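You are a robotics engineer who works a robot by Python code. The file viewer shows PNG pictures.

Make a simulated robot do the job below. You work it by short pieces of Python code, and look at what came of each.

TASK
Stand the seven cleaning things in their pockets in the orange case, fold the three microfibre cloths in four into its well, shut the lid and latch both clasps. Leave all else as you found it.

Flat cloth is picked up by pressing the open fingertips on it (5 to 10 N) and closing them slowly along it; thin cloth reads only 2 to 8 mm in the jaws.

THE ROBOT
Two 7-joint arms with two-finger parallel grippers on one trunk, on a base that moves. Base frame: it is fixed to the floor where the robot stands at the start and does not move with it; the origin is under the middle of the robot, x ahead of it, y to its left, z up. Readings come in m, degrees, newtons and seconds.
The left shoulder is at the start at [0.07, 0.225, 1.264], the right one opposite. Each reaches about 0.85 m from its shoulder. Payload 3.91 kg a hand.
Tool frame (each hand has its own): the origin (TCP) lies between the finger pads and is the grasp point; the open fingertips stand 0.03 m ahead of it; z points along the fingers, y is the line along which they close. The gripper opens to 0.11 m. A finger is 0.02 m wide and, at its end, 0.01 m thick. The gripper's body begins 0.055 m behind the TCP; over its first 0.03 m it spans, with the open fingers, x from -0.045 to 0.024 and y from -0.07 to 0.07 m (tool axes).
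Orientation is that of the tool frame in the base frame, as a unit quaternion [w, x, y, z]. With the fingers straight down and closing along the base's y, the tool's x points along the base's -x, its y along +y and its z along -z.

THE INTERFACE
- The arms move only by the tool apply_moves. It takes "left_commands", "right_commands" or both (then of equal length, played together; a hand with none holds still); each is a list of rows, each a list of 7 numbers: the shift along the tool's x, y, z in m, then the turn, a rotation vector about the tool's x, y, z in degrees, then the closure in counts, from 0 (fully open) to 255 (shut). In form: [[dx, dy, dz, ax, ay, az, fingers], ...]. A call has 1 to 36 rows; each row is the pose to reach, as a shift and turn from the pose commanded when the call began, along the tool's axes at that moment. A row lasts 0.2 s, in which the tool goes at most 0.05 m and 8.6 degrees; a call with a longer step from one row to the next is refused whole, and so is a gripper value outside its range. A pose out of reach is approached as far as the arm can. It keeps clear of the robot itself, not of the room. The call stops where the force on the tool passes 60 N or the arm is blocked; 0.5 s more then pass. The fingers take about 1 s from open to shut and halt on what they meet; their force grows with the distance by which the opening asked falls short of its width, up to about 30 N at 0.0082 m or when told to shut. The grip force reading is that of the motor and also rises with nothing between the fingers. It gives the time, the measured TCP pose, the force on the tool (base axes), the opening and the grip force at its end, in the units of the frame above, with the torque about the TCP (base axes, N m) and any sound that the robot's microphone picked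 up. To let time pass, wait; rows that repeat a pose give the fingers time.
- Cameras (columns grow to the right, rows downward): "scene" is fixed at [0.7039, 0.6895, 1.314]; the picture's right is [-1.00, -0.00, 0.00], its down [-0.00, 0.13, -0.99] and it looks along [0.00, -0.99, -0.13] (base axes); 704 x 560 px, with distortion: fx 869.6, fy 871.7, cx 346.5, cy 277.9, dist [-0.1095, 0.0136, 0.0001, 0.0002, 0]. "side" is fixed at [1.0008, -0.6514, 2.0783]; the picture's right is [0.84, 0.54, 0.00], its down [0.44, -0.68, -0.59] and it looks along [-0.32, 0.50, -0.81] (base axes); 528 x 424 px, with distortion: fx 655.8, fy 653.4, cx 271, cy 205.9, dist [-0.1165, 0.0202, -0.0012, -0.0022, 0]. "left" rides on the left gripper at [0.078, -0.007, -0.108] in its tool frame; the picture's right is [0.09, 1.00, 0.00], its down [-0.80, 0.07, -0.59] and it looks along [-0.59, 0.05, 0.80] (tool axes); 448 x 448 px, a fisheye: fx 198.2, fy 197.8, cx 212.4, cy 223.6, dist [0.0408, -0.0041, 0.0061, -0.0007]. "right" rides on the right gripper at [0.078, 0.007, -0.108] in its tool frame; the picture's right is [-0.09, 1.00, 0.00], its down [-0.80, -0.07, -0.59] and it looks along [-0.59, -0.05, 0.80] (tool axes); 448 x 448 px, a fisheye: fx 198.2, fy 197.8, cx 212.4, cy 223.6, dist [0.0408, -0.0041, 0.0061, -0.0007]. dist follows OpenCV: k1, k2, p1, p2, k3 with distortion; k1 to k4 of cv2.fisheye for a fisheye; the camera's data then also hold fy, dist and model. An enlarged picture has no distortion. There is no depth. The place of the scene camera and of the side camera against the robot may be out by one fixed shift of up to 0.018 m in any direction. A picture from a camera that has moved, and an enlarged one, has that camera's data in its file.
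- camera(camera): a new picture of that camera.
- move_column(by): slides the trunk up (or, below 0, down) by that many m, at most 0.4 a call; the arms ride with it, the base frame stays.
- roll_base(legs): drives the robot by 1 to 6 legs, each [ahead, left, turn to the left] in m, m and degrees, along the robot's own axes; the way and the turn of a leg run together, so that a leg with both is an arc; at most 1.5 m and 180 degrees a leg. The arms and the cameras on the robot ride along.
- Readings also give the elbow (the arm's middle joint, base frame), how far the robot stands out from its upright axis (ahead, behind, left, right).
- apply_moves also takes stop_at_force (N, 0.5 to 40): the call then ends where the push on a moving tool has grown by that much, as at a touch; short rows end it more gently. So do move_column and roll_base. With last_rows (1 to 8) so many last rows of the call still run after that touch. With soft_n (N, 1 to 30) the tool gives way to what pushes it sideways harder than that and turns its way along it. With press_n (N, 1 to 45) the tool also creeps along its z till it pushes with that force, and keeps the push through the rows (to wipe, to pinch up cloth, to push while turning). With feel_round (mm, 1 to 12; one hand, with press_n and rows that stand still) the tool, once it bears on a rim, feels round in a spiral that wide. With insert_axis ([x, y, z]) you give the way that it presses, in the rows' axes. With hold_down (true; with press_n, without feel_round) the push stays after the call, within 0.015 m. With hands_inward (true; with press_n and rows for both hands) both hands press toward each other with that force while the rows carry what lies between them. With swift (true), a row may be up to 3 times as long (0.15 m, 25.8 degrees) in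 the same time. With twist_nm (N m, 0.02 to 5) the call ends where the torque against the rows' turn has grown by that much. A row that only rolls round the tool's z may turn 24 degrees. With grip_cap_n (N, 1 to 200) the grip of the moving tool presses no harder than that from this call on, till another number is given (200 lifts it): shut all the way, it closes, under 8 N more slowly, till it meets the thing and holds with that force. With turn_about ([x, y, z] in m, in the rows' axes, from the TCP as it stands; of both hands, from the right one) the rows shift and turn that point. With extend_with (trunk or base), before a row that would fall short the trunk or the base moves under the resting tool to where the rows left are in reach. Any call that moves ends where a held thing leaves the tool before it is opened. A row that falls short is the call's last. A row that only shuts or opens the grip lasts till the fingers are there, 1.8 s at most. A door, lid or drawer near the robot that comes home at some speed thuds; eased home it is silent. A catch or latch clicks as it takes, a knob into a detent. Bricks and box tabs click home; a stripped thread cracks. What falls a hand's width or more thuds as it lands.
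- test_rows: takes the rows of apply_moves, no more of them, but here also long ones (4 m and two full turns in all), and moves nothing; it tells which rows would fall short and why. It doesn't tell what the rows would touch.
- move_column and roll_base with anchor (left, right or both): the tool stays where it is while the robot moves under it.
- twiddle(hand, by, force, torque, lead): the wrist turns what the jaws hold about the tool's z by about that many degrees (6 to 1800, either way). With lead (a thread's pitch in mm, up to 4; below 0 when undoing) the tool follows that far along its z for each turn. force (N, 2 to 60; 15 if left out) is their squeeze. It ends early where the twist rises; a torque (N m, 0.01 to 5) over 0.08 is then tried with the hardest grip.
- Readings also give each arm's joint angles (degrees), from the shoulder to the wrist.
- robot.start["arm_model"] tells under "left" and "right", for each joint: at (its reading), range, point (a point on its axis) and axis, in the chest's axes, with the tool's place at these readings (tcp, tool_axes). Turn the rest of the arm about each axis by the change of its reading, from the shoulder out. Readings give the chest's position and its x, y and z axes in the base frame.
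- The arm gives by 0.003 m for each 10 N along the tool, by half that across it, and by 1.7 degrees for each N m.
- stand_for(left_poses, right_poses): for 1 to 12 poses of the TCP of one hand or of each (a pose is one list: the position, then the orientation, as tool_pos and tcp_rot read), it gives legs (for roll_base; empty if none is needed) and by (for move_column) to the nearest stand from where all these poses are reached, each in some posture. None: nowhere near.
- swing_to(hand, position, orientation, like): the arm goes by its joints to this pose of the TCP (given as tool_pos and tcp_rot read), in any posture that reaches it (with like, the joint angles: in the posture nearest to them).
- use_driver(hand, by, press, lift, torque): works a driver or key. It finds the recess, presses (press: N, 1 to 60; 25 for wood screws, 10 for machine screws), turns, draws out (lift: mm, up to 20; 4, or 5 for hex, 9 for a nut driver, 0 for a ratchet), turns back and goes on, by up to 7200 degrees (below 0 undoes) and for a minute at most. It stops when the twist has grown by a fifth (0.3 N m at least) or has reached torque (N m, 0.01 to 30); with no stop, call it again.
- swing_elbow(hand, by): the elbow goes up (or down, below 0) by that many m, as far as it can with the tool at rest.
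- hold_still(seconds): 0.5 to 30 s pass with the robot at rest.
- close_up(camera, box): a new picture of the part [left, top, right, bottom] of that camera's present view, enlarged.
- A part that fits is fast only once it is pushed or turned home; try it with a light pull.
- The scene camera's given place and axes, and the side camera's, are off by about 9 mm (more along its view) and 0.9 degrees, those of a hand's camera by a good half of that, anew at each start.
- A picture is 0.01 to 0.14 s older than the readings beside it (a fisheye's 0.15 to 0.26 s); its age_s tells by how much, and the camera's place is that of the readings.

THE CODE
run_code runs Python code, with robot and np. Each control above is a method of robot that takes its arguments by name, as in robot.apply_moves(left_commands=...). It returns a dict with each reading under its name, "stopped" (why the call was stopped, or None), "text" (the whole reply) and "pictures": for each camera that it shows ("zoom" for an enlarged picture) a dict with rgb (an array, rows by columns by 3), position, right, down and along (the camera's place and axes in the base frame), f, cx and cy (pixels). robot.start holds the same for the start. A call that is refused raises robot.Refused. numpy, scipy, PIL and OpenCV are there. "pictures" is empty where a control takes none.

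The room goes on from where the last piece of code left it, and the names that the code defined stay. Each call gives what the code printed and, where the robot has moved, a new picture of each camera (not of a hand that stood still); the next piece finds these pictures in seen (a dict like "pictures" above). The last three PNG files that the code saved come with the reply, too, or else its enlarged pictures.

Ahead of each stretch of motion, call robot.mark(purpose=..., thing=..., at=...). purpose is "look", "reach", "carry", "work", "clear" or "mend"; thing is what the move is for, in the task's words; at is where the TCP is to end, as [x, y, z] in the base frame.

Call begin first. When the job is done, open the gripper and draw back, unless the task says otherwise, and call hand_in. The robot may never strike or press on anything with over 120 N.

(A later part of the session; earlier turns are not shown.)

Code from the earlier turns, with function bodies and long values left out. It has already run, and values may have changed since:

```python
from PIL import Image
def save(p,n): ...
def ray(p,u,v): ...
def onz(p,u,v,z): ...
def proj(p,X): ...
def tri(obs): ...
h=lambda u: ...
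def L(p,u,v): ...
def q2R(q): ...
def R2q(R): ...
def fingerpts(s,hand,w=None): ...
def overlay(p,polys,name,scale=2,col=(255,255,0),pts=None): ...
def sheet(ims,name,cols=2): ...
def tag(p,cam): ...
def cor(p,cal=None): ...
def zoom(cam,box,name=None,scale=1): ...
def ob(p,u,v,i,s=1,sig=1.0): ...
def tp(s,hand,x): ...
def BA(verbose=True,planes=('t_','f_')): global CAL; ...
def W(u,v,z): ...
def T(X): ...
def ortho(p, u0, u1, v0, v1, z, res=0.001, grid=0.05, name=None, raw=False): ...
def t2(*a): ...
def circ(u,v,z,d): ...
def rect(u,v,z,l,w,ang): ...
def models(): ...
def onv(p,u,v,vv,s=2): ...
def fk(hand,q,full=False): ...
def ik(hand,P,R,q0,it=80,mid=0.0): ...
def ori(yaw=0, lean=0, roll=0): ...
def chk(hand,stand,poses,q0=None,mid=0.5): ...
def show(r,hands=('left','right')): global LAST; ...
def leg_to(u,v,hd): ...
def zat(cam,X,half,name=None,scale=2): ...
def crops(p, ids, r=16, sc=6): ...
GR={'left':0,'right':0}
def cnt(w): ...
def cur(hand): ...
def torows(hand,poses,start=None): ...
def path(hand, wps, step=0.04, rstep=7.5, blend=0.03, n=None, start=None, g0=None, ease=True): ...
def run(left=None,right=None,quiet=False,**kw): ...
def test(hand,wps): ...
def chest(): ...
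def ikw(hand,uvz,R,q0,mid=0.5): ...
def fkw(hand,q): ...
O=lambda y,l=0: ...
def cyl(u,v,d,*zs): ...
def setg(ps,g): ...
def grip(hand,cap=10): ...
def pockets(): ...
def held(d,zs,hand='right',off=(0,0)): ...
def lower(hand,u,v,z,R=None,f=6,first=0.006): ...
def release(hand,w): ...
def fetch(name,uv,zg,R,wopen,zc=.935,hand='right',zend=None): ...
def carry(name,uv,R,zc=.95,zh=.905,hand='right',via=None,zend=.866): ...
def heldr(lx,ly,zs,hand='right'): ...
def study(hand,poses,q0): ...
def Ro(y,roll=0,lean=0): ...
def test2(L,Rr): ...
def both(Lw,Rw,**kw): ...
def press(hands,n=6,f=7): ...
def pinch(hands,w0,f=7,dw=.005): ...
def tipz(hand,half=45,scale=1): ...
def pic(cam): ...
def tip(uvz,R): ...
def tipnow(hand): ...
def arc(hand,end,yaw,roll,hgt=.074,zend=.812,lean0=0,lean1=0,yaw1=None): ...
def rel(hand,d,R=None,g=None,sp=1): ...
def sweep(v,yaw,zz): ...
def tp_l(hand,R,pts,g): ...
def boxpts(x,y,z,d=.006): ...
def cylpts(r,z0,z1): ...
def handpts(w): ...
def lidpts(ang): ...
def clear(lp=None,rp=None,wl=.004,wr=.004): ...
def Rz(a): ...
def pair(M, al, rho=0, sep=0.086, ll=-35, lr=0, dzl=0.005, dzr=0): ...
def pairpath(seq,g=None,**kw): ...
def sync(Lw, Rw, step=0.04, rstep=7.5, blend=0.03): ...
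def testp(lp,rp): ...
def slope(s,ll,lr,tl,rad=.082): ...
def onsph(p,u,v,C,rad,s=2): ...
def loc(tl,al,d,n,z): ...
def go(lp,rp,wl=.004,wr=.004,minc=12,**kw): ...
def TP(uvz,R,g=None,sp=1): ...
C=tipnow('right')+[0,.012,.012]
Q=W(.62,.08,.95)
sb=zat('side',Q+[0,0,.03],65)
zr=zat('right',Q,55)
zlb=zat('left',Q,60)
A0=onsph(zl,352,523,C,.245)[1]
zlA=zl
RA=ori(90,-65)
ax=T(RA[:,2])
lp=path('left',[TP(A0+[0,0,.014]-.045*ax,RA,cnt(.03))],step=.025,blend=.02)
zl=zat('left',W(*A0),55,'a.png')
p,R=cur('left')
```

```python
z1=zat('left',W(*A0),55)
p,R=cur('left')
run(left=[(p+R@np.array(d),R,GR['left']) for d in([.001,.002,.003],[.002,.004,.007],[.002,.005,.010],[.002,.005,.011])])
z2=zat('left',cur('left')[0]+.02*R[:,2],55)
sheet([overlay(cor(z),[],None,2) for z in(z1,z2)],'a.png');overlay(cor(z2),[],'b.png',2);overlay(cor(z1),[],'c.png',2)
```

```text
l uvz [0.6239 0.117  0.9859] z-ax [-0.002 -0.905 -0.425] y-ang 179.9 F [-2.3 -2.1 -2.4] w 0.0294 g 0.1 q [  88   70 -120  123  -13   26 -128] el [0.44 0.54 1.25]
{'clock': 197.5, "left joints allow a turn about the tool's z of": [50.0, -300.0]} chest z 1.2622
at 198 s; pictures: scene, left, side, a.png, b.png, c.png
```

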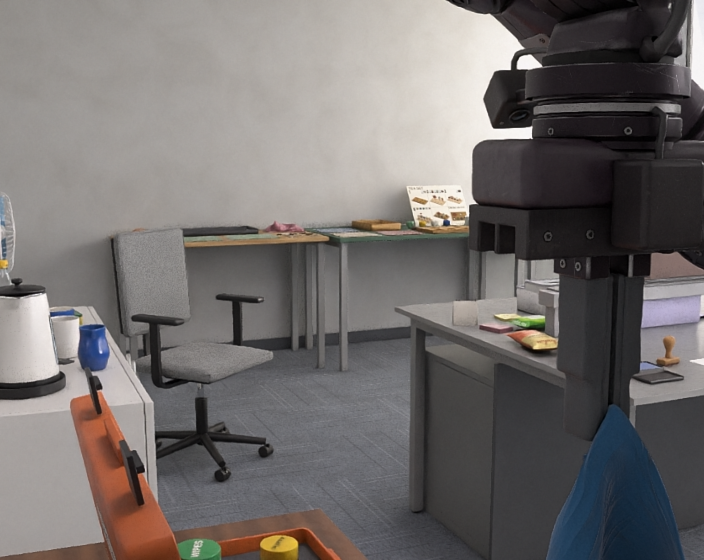

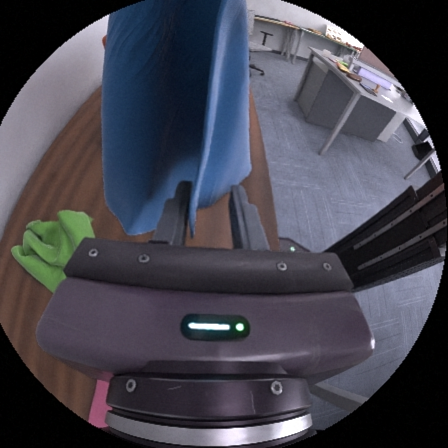

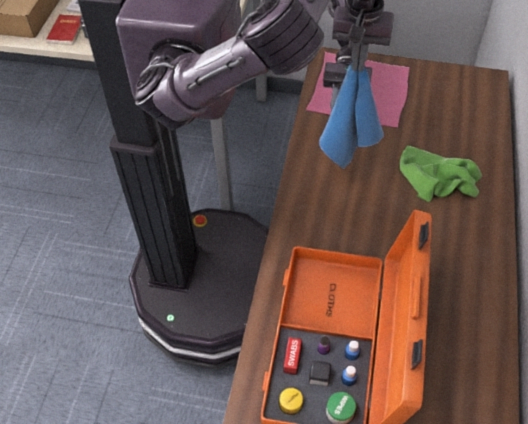

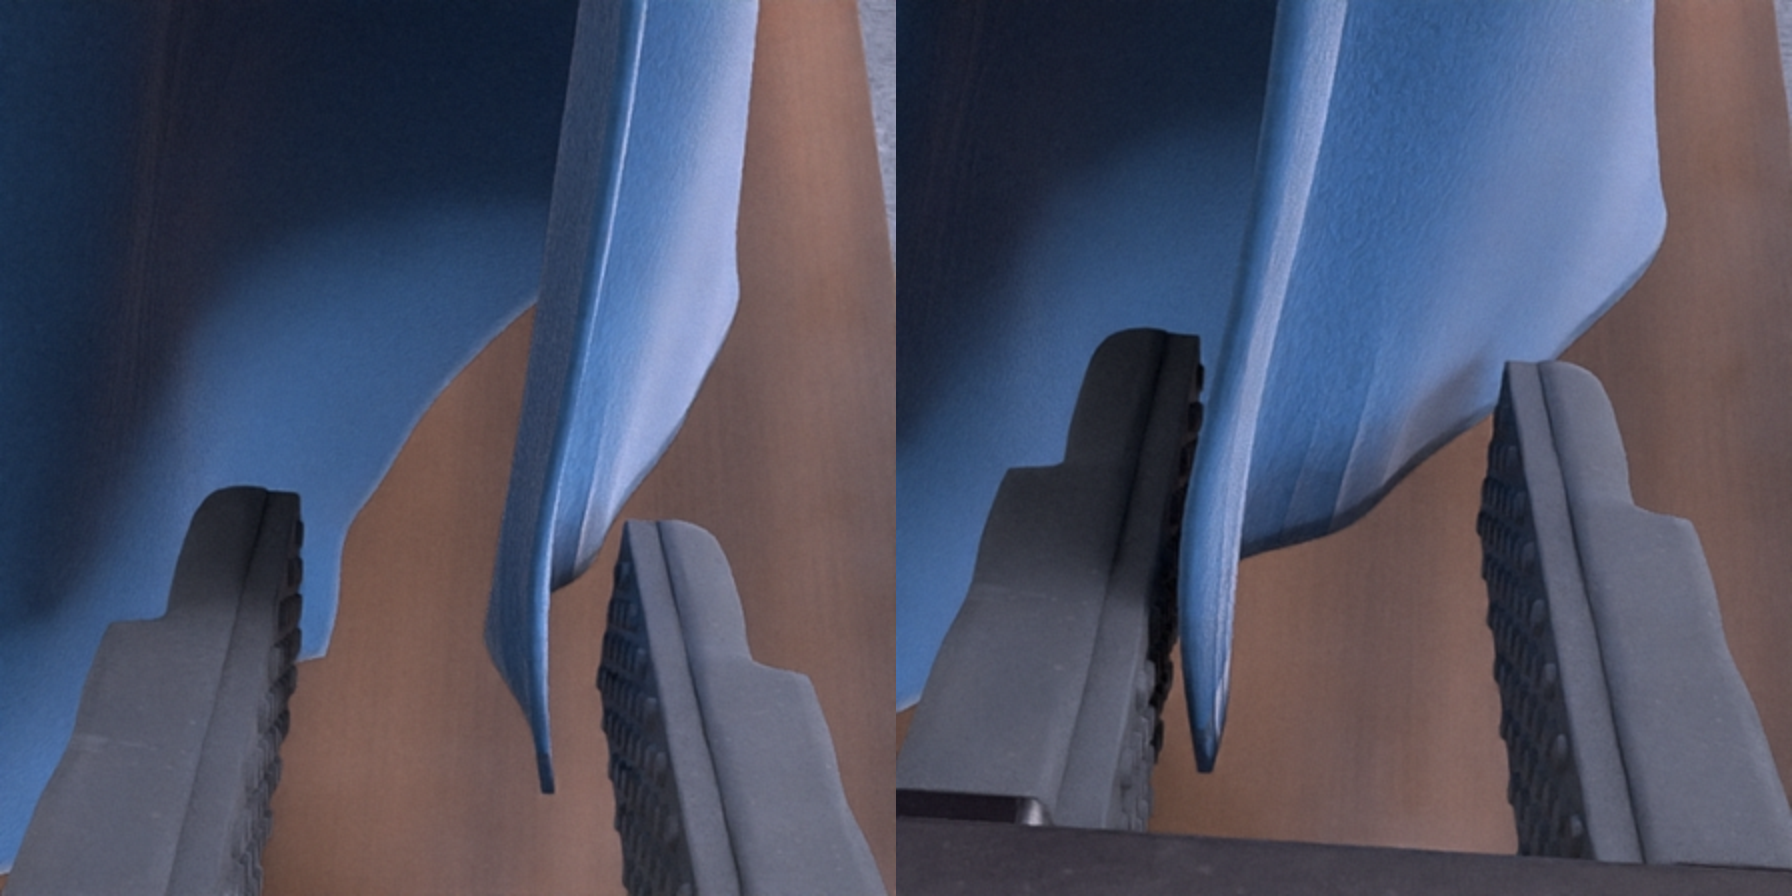

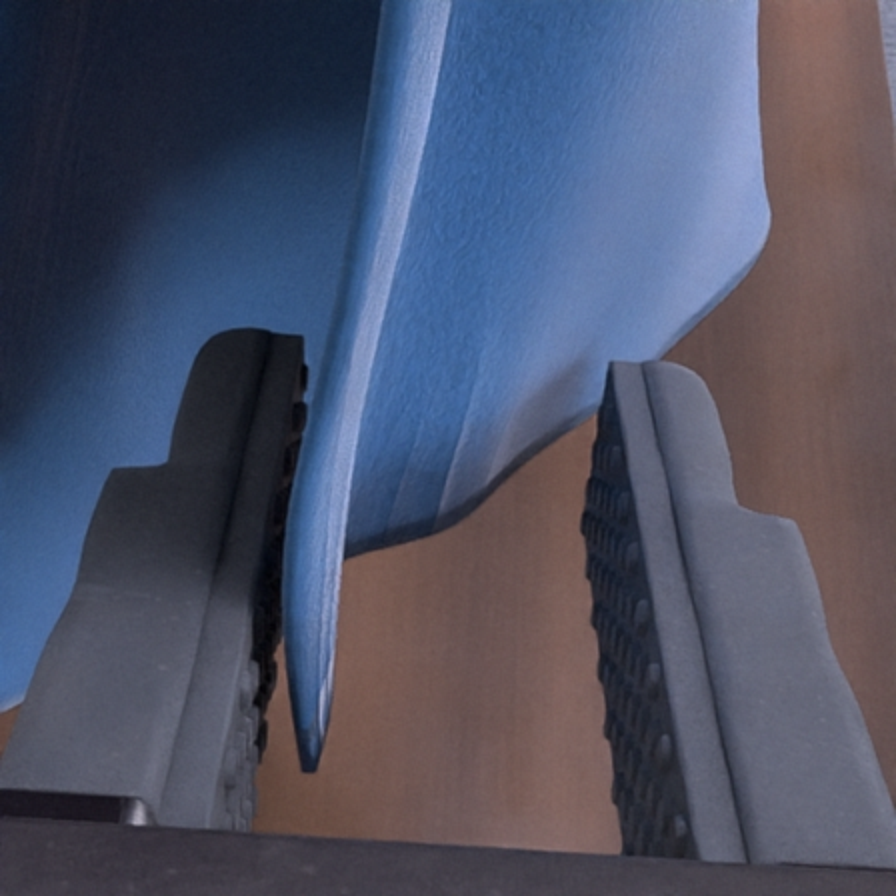

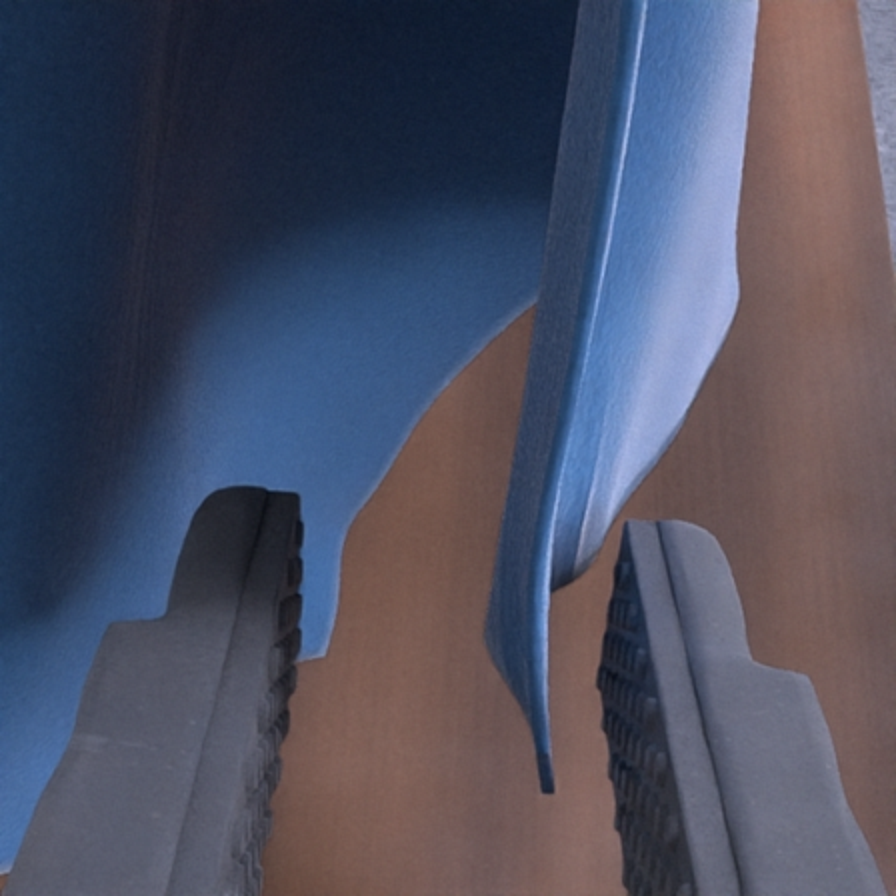

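```python
p,R=cur('left')
def ray_t(z,u,v):
    o,d=ray(cor(z),h(u),h(v));return R.T@(o-p),R.T@d
def xz(a,b):
    (o1,d1),(o2,d2)=a,b;t=np.linalg.solve(np.array([d1[[0,2]],-d2[[0,2]]]).T,(o2-o1)[[0,2]]);return o2+t[1]*d2
e1=xz(ray_t(z1,548,793),ray_t(z2,311,770));e2=xz(ray_t(zlA,352,523),ray_t(z2,311,770));print(e1,e2)
if -.025<e2[2]<.02 and e2[0]<.003:
    grip('left',200)
    tipz('left',60).save('a.png')
```

```text
[ 0.0153 -0.0089 -0.0438] [-0.0061 -0.0102 -0.0197]
l uvz [0.6237 0.1175 0.9862] z-ax [-0.001 -0.905 -0.426] y-ang 179.9 F [-2.1 -2.4 -2.6] w 0.0018 g 30.3 q [  88   70 -120  123  -13   26 -127] el [0.44 0.54 1.25]
{'clock': 198.6, "left joints allow a turn about the tool's z of": [50.0, -300.0]} chest z 1.2622
at 199 s; pictures: scene, left, side, a.png
```

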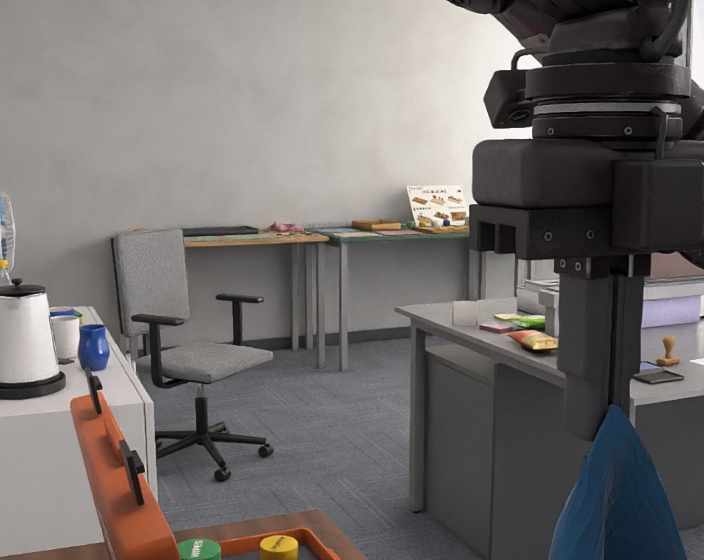

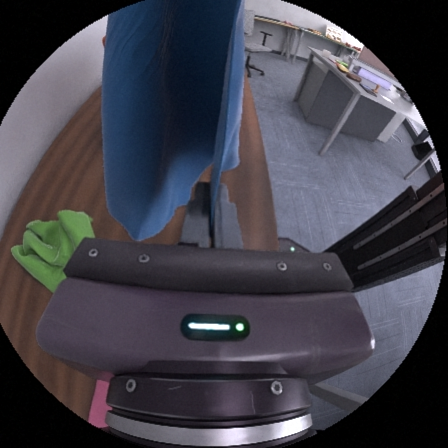

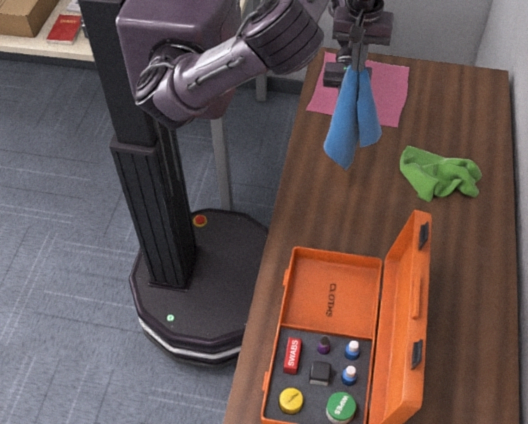

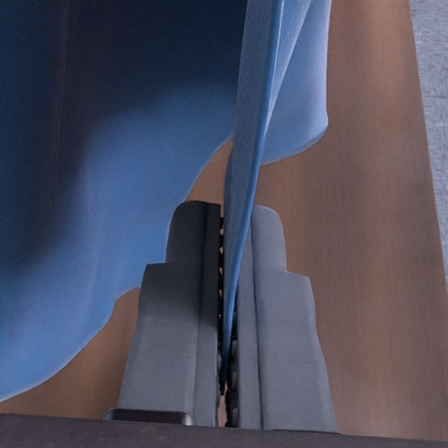

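```python
robot.mark(purpose='work',thing='blue microfibre cloth',at=W(.755,-.035,1.12).tolist())
Lw=[TP((.66,.135,1.0),ori(90,-42)),TP((.71,.17,1.035),ori(90,-18)),TP((.755,.185,1.05),ori(90,-4))]
Rw=[TP((.675,.02,1.16),ori(90,0)),TP((.715,-.012,1.12),ori(90,0)),TP((.755,-.033,1.085),ori(90,0))]
lp,rp=sync(Lw,Rw,step=.03)
print([round(np.linalg.norm(a[0]-.02*a[1][:,2]-b[0]-.018*b[1][:,2]),3) for a,b in zip(lp,rp)])
go(lp,rp)
sb=zat('side',W(.755,.07,.97),75,'a.png');sheet([Image.fromarray(pic(c)['rgb']) for c in('left','right')],'b.png')
```

```text
[np.float64(0.212), np.float64(0.206), np.float64(0.202), np.float64(0.199), np.float64(0.197), np.float64(0.197), np.float64(0.202), np.float64(0.209), np.float64(0.218), np.float64(0.222)]
rows 10 clear [309 157  71]
l uvz [0.7558 0.1882 1.0785] z-ax [ 0.002 -0.074 -0.997] y-ang -179.7 F [-1.8 -1.  -2.7] w 0.0018 g 30.6 q [ 122   33 -118   99  -72   26 -116] el [0.55 0.42 1.39]
r uvz [ 0.7559 -0.0321  1.1153] z-ax [ 0.004  0.001 -1.   ] y-ang -179.8 F [ 0.2  0.2 -0.4] w 0.0016 g 29.7 q [ 131   16 -124   95  -66   37   75] el [ 0.55 -0.25  1.45]
{'clock': 203.4, "left joints allow a turn about the tool's z of": [70.0, -290.0], "right joints allow a turn about the tool's z of": [100.0, -260.0]} chest z 1.2627
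at 205 s; pictures: scene, right, left, side, a.png, b.png
```

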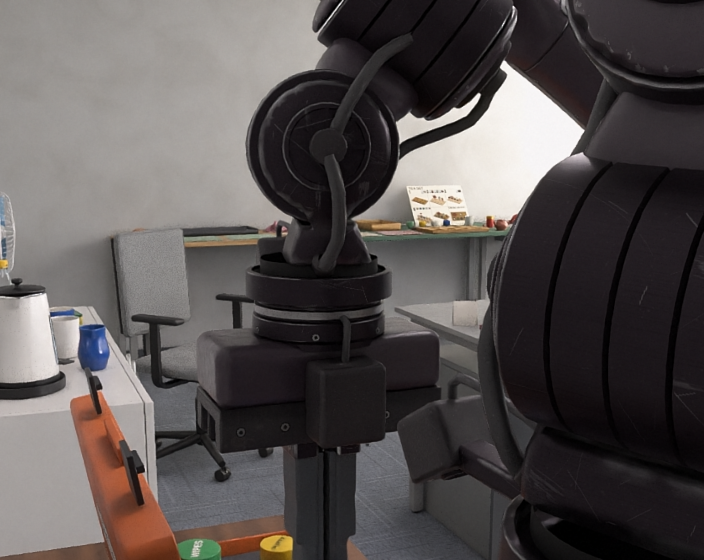

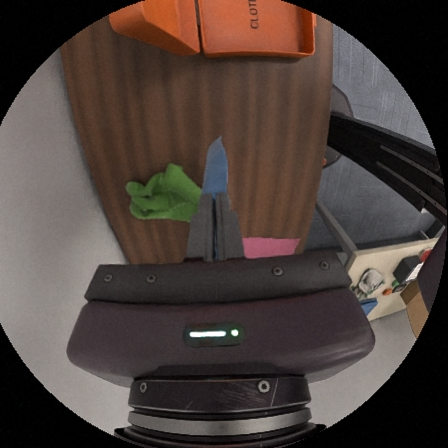

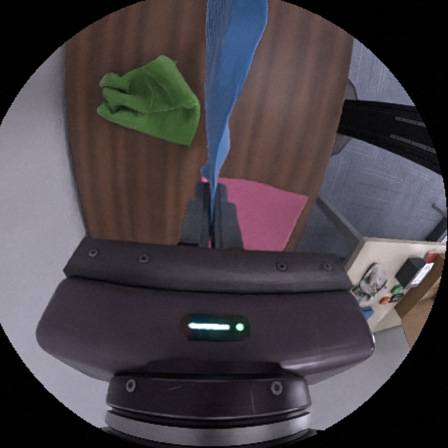

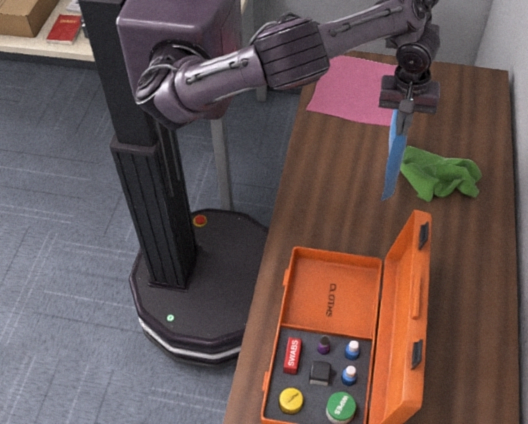

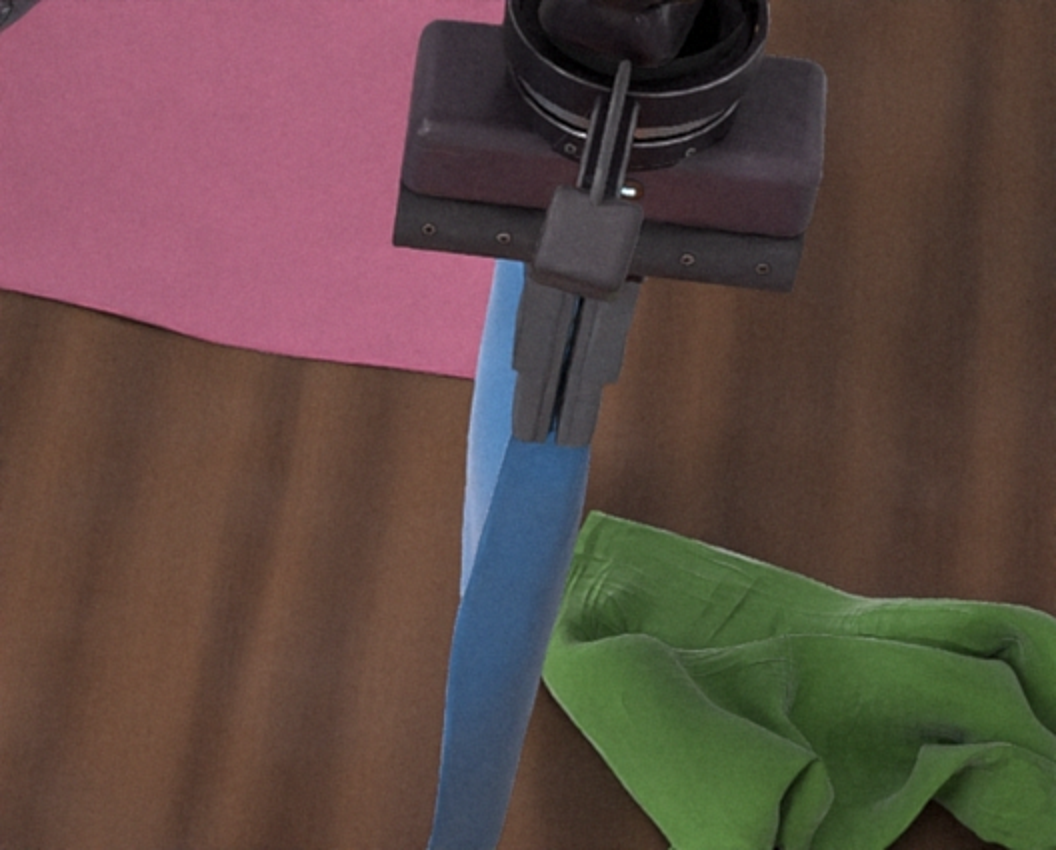

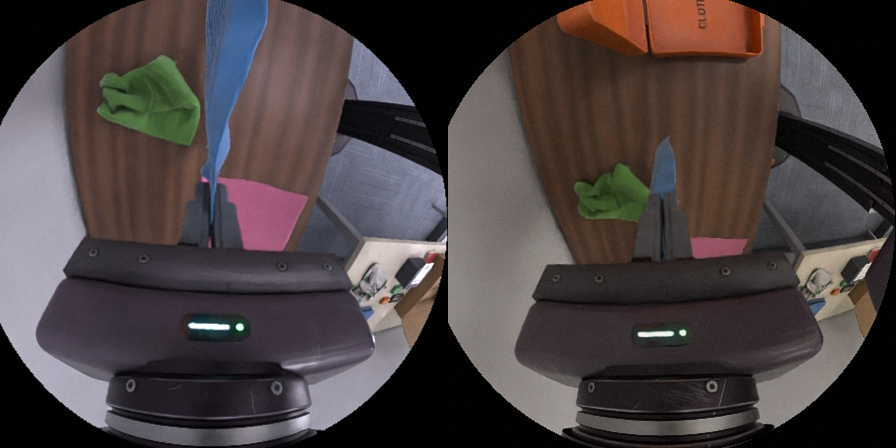

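```python
zr=zat('right',W(.745,-.03,.9),45,'a.png');sb=zat('side',W(.745,.03,.88),60,'b.png');zl=zat('left',W(.75,.18,.92),50,'c.png')
```

```text
at 205 s; pictures: a.png, b.png, c.png
```

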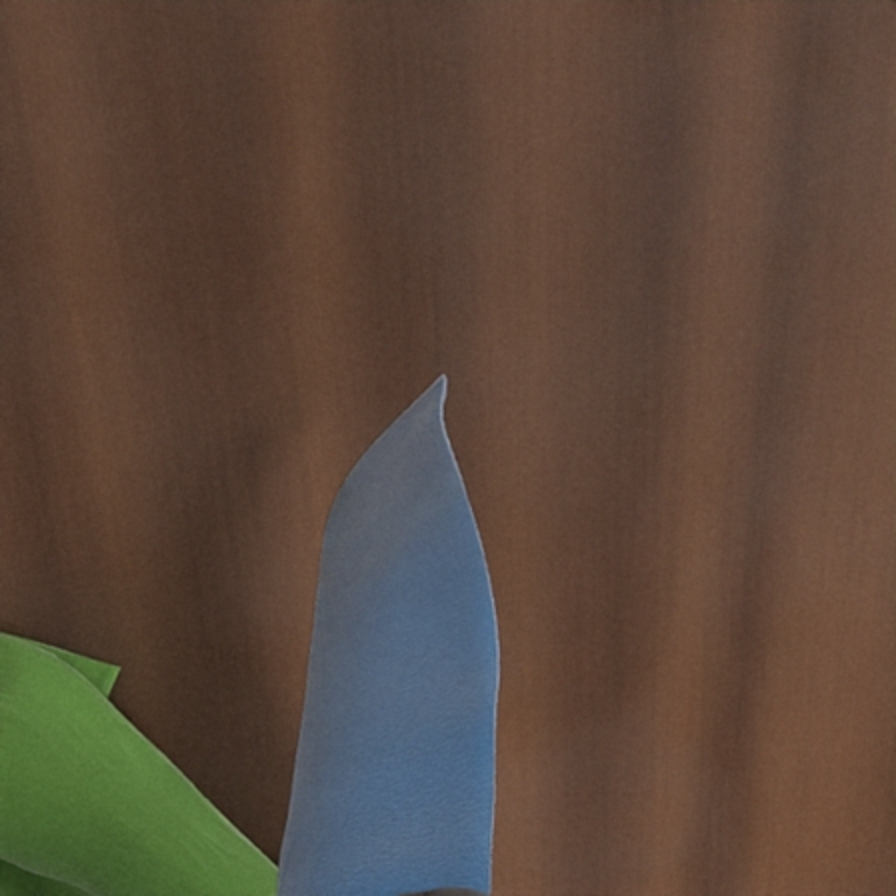

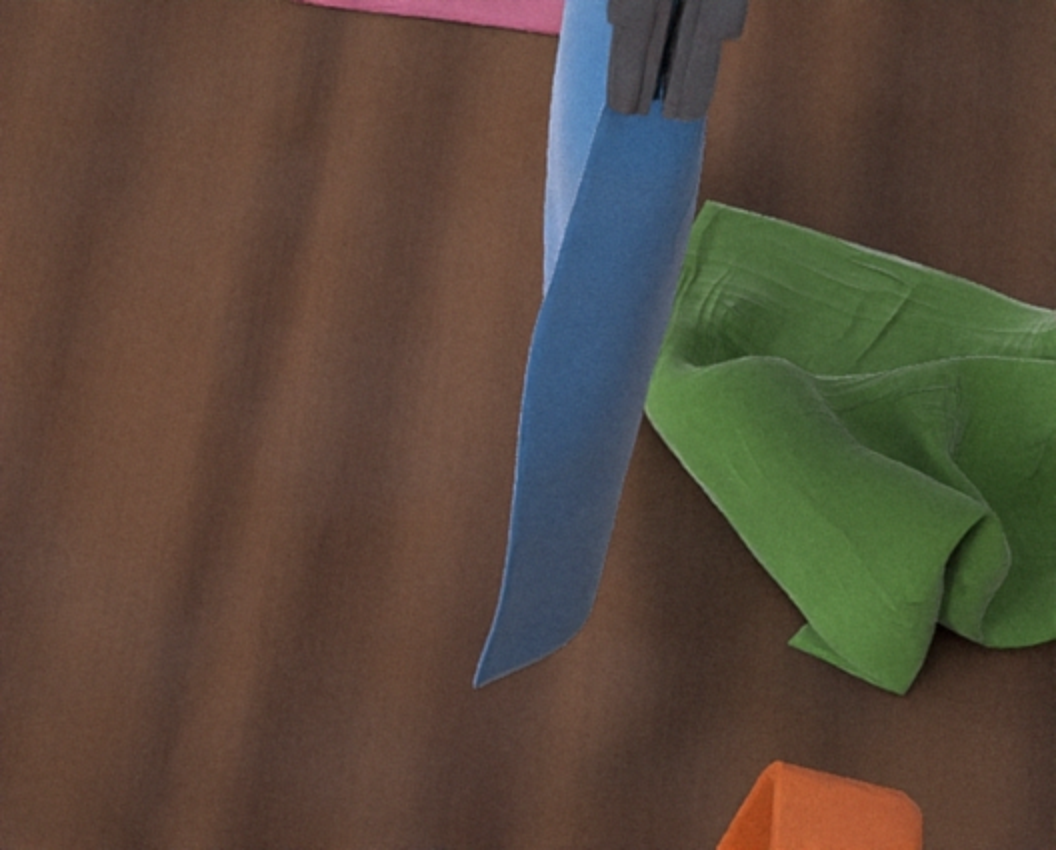

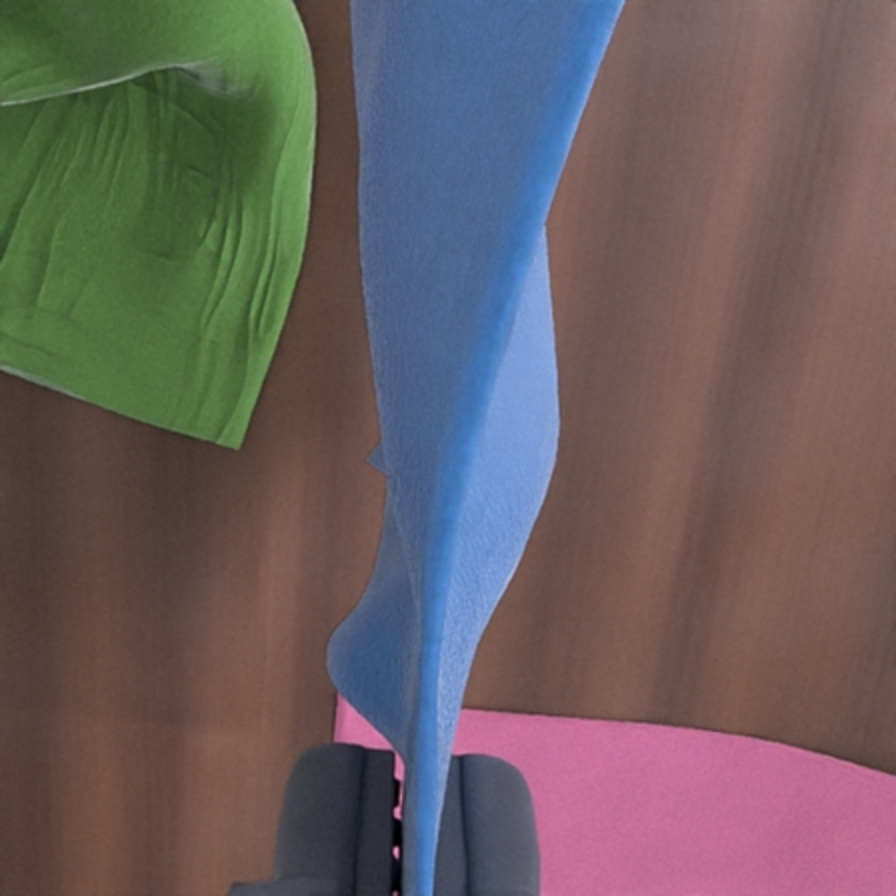

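```python
print(t2((zr,444,376,2),(sb,474,687,2)))
print(onsph(zl,368,461,T(cur('left')[0])+[0,.005,.02],.245),onsph(zl,368,461,T(cur('left')[0])+[0,.005,.0],.245))
print(tipnow('left'),tipnow('right'))
```

```text
(array([ 0.7413, -0.0423,  0.8563]), 0.4)
(array([0.7601, 0.0972, 1.3239]), array([0.7644, 0.1879, 0.8537])) (array([0.7603, 0.1008, 1.3054]), array([0.7646, 0.1917, 0.8337]))
[0.7559 0.186  1.0486] [ 0.756  -0.0321  1.0853]
at 205 s; pictures: none, as the robot has not moved
```

```python
robot.mark(purpose='work',thing='blue microfibre cloth',at=W(.617,-.036,.937).tolist())
seq=[(.768,1.042,.8),(.728,1.013,.6),(.617,.907,.7)]
Lw=[TP((u,.189,z-.037),ori(90,0),None,s) for u,z,s in seq];Rw=[TP((u,-.036,z),ori(90,0),None,s) for u,z,s in seq]
lp,rp=sync(Lw,Rw,step=.03,blend=.015);go(lp,rp)
zl=zat('left',W(.68,.16,.8),100);zr=zat('right',W(.68,0,.8),90);sb=zat('side',W(.68,.07,.8),70,'b.png')
sheet([ortho(z,.56,.82,-.09,.25,.801,.0006,.02) for z in(zl,zr,sb)],'a.png',3)
```

```text
rows 13 clear [282 111  70]
l uvz [0.616  0.1894 0.9003] z-ax [-0.001 -0.003 -1.   ] y-ang 179.8 F [-0.4 -0.1 -1.9] w 0.0018 g 30.0 q [ 103   37 -126  122  -61   -6 -100] el [0.57 0.43 1.31]
r uvz [ 0.6156 -0.0364  0.9375] z-ax [ 0.001 -0.002 -1.   ] y-ang -179.8 F [ 1.1 -0.4  1. ] w 0.0016 g 30.3 q [ 113   21 -127  122  -56    4   95] el [ 0.59 -0.27  1.36]
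{'clock': 207.5, "left joints allow a turn about the tool's z of": [80.0, -280.0], "right joints allow a turn about the tool's z of": [80.0, -270.0]} chest z 1.2635
at 208 s; pictures: scene, right, left, side, b.png, a.png
```

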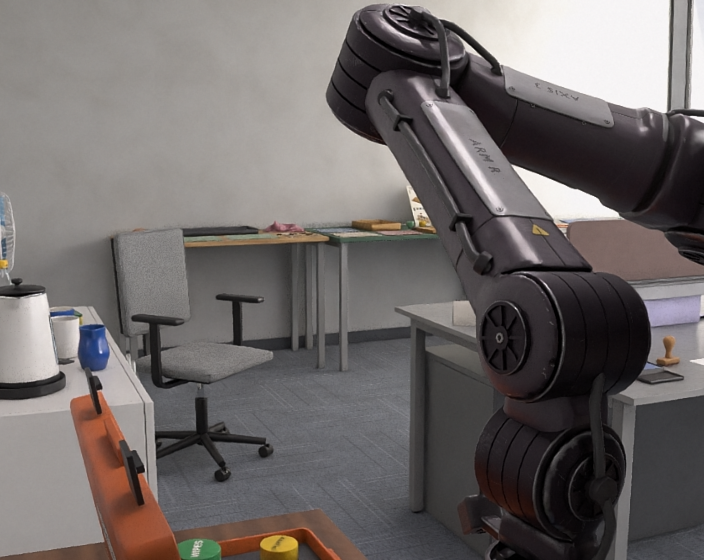

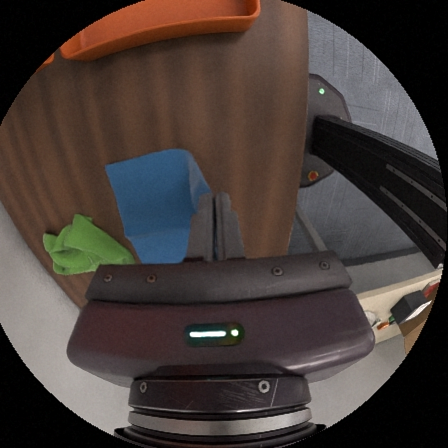

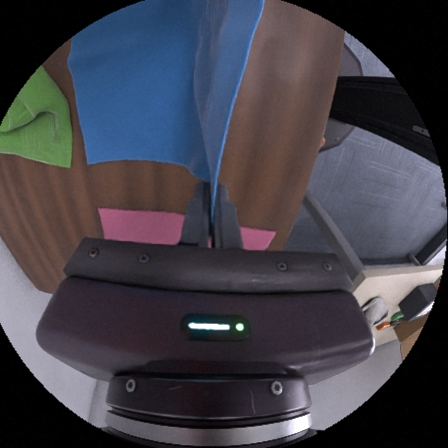

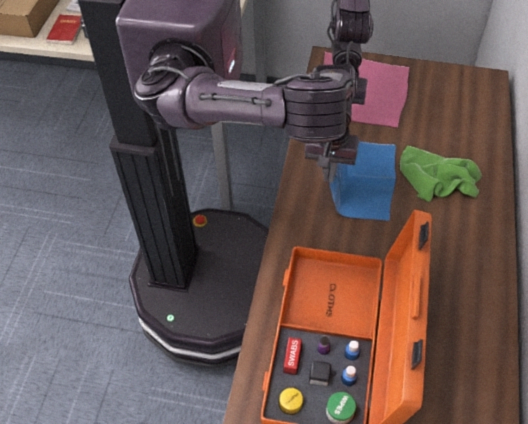

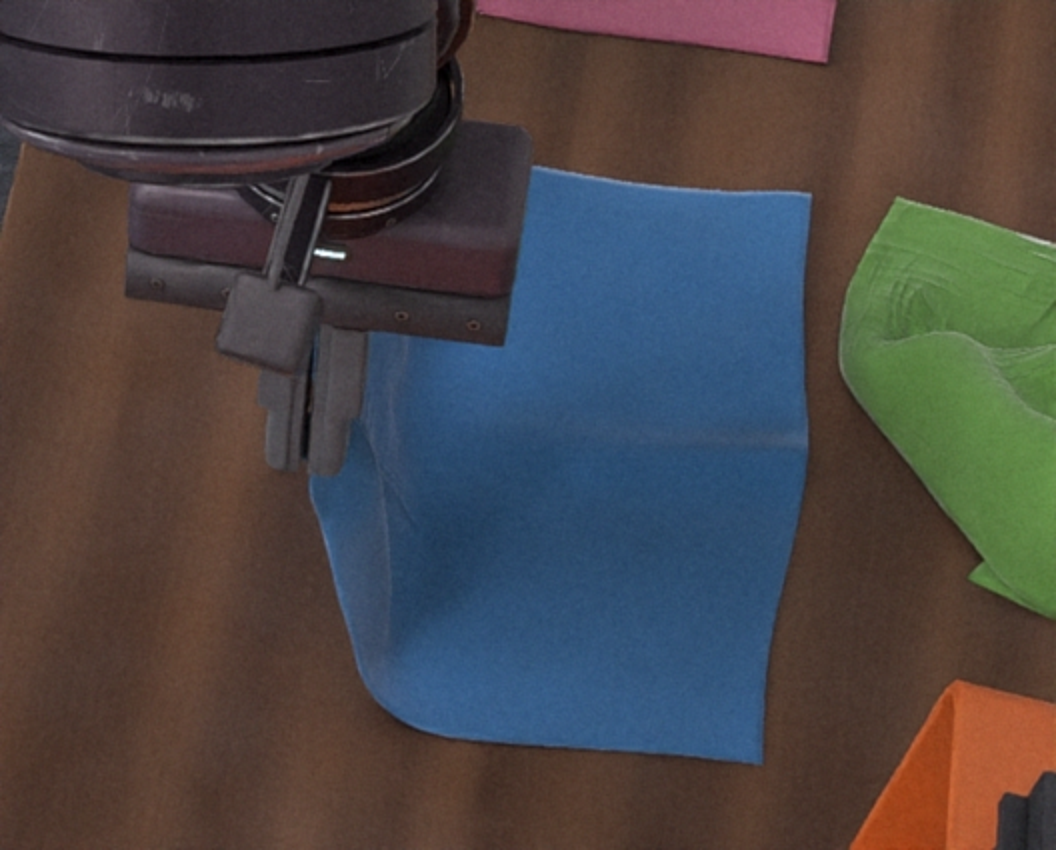

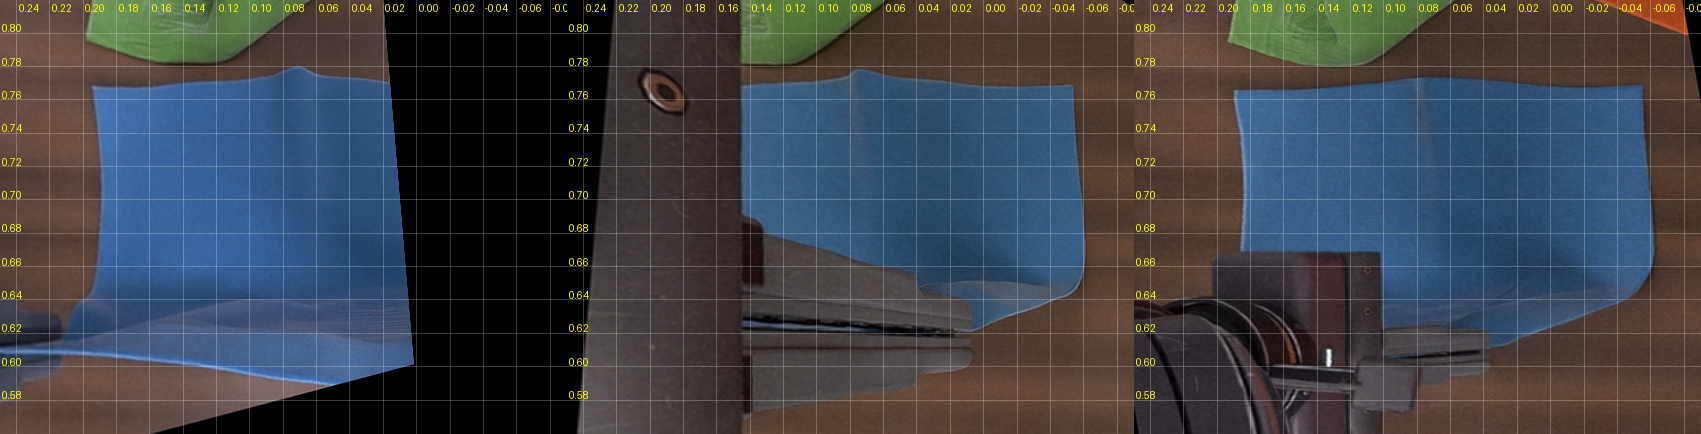

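```python
robot.mark(purpose='work',thing='blue microfibre cloth',at=W(.758,-.041,.84).tolist())
Lw=[TP((.65,.189,.868),Ro(90,-8)),TP((.69,.189,.846),Ro(90,-22)),TP((.713,.189,.814),Ro(90,-32),None,.7)]
Rw=[TP((.655,-.039,.90),Ro(90,-5)),TP((.71,-.041,.868),Ro(90,-15)),TP((.747,-.042,.812),Ro(90,-22),None,.7)]
lp,rp=sync(Lw,Rw,step=.022,blend=.012);go(lp,rp)
zl=zat('left',W(.72,.15,.81),100);zr=zat('right',W(.72,-.02,.8),80);sb=zat('side',W(.70,.07,.8),60,'b.png')
sheet([overlay(cor(z),[],None,2) for z in(zl,zr)],'c.png')
sheet([ortho(z,.58,.82,-.09,.25,.803,.0006,.02) for z in(zl,zr,sb)],'a.png',3)
```

```text
rows 11 clear [273  42  69]
l uvz [0.7285 0.1892 0.8397] z-ax [-0.528  0.005 -0.849] y-ang -179.6 F [-3.  -1.6 -2.3] w 0.0018 g 29.9 q [  87    4 -138   53  -72   50 -136] el [0.62 0.28 1.24]
r uvz [ 0.7585 -0.0428  0.8387] z-ax [-0.373  0.006 -0.928] y-ang 179.6 F [-0.2 -0.2  0.5] w 0.0016 g 30.2 q [  87    1 -130   52  -68   39   52] el [ 0.63 -0.17  1.23]
{'clock': 211.3, "left joints allow a turn about the tool's z of": [40.0, -310.0], "right joints allow a turn about the tool's z of": [130.0, -240.0]} chest z 1.264
at 211 s; pictures: scene, right, left, side, b.png, c.png, a.png
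```

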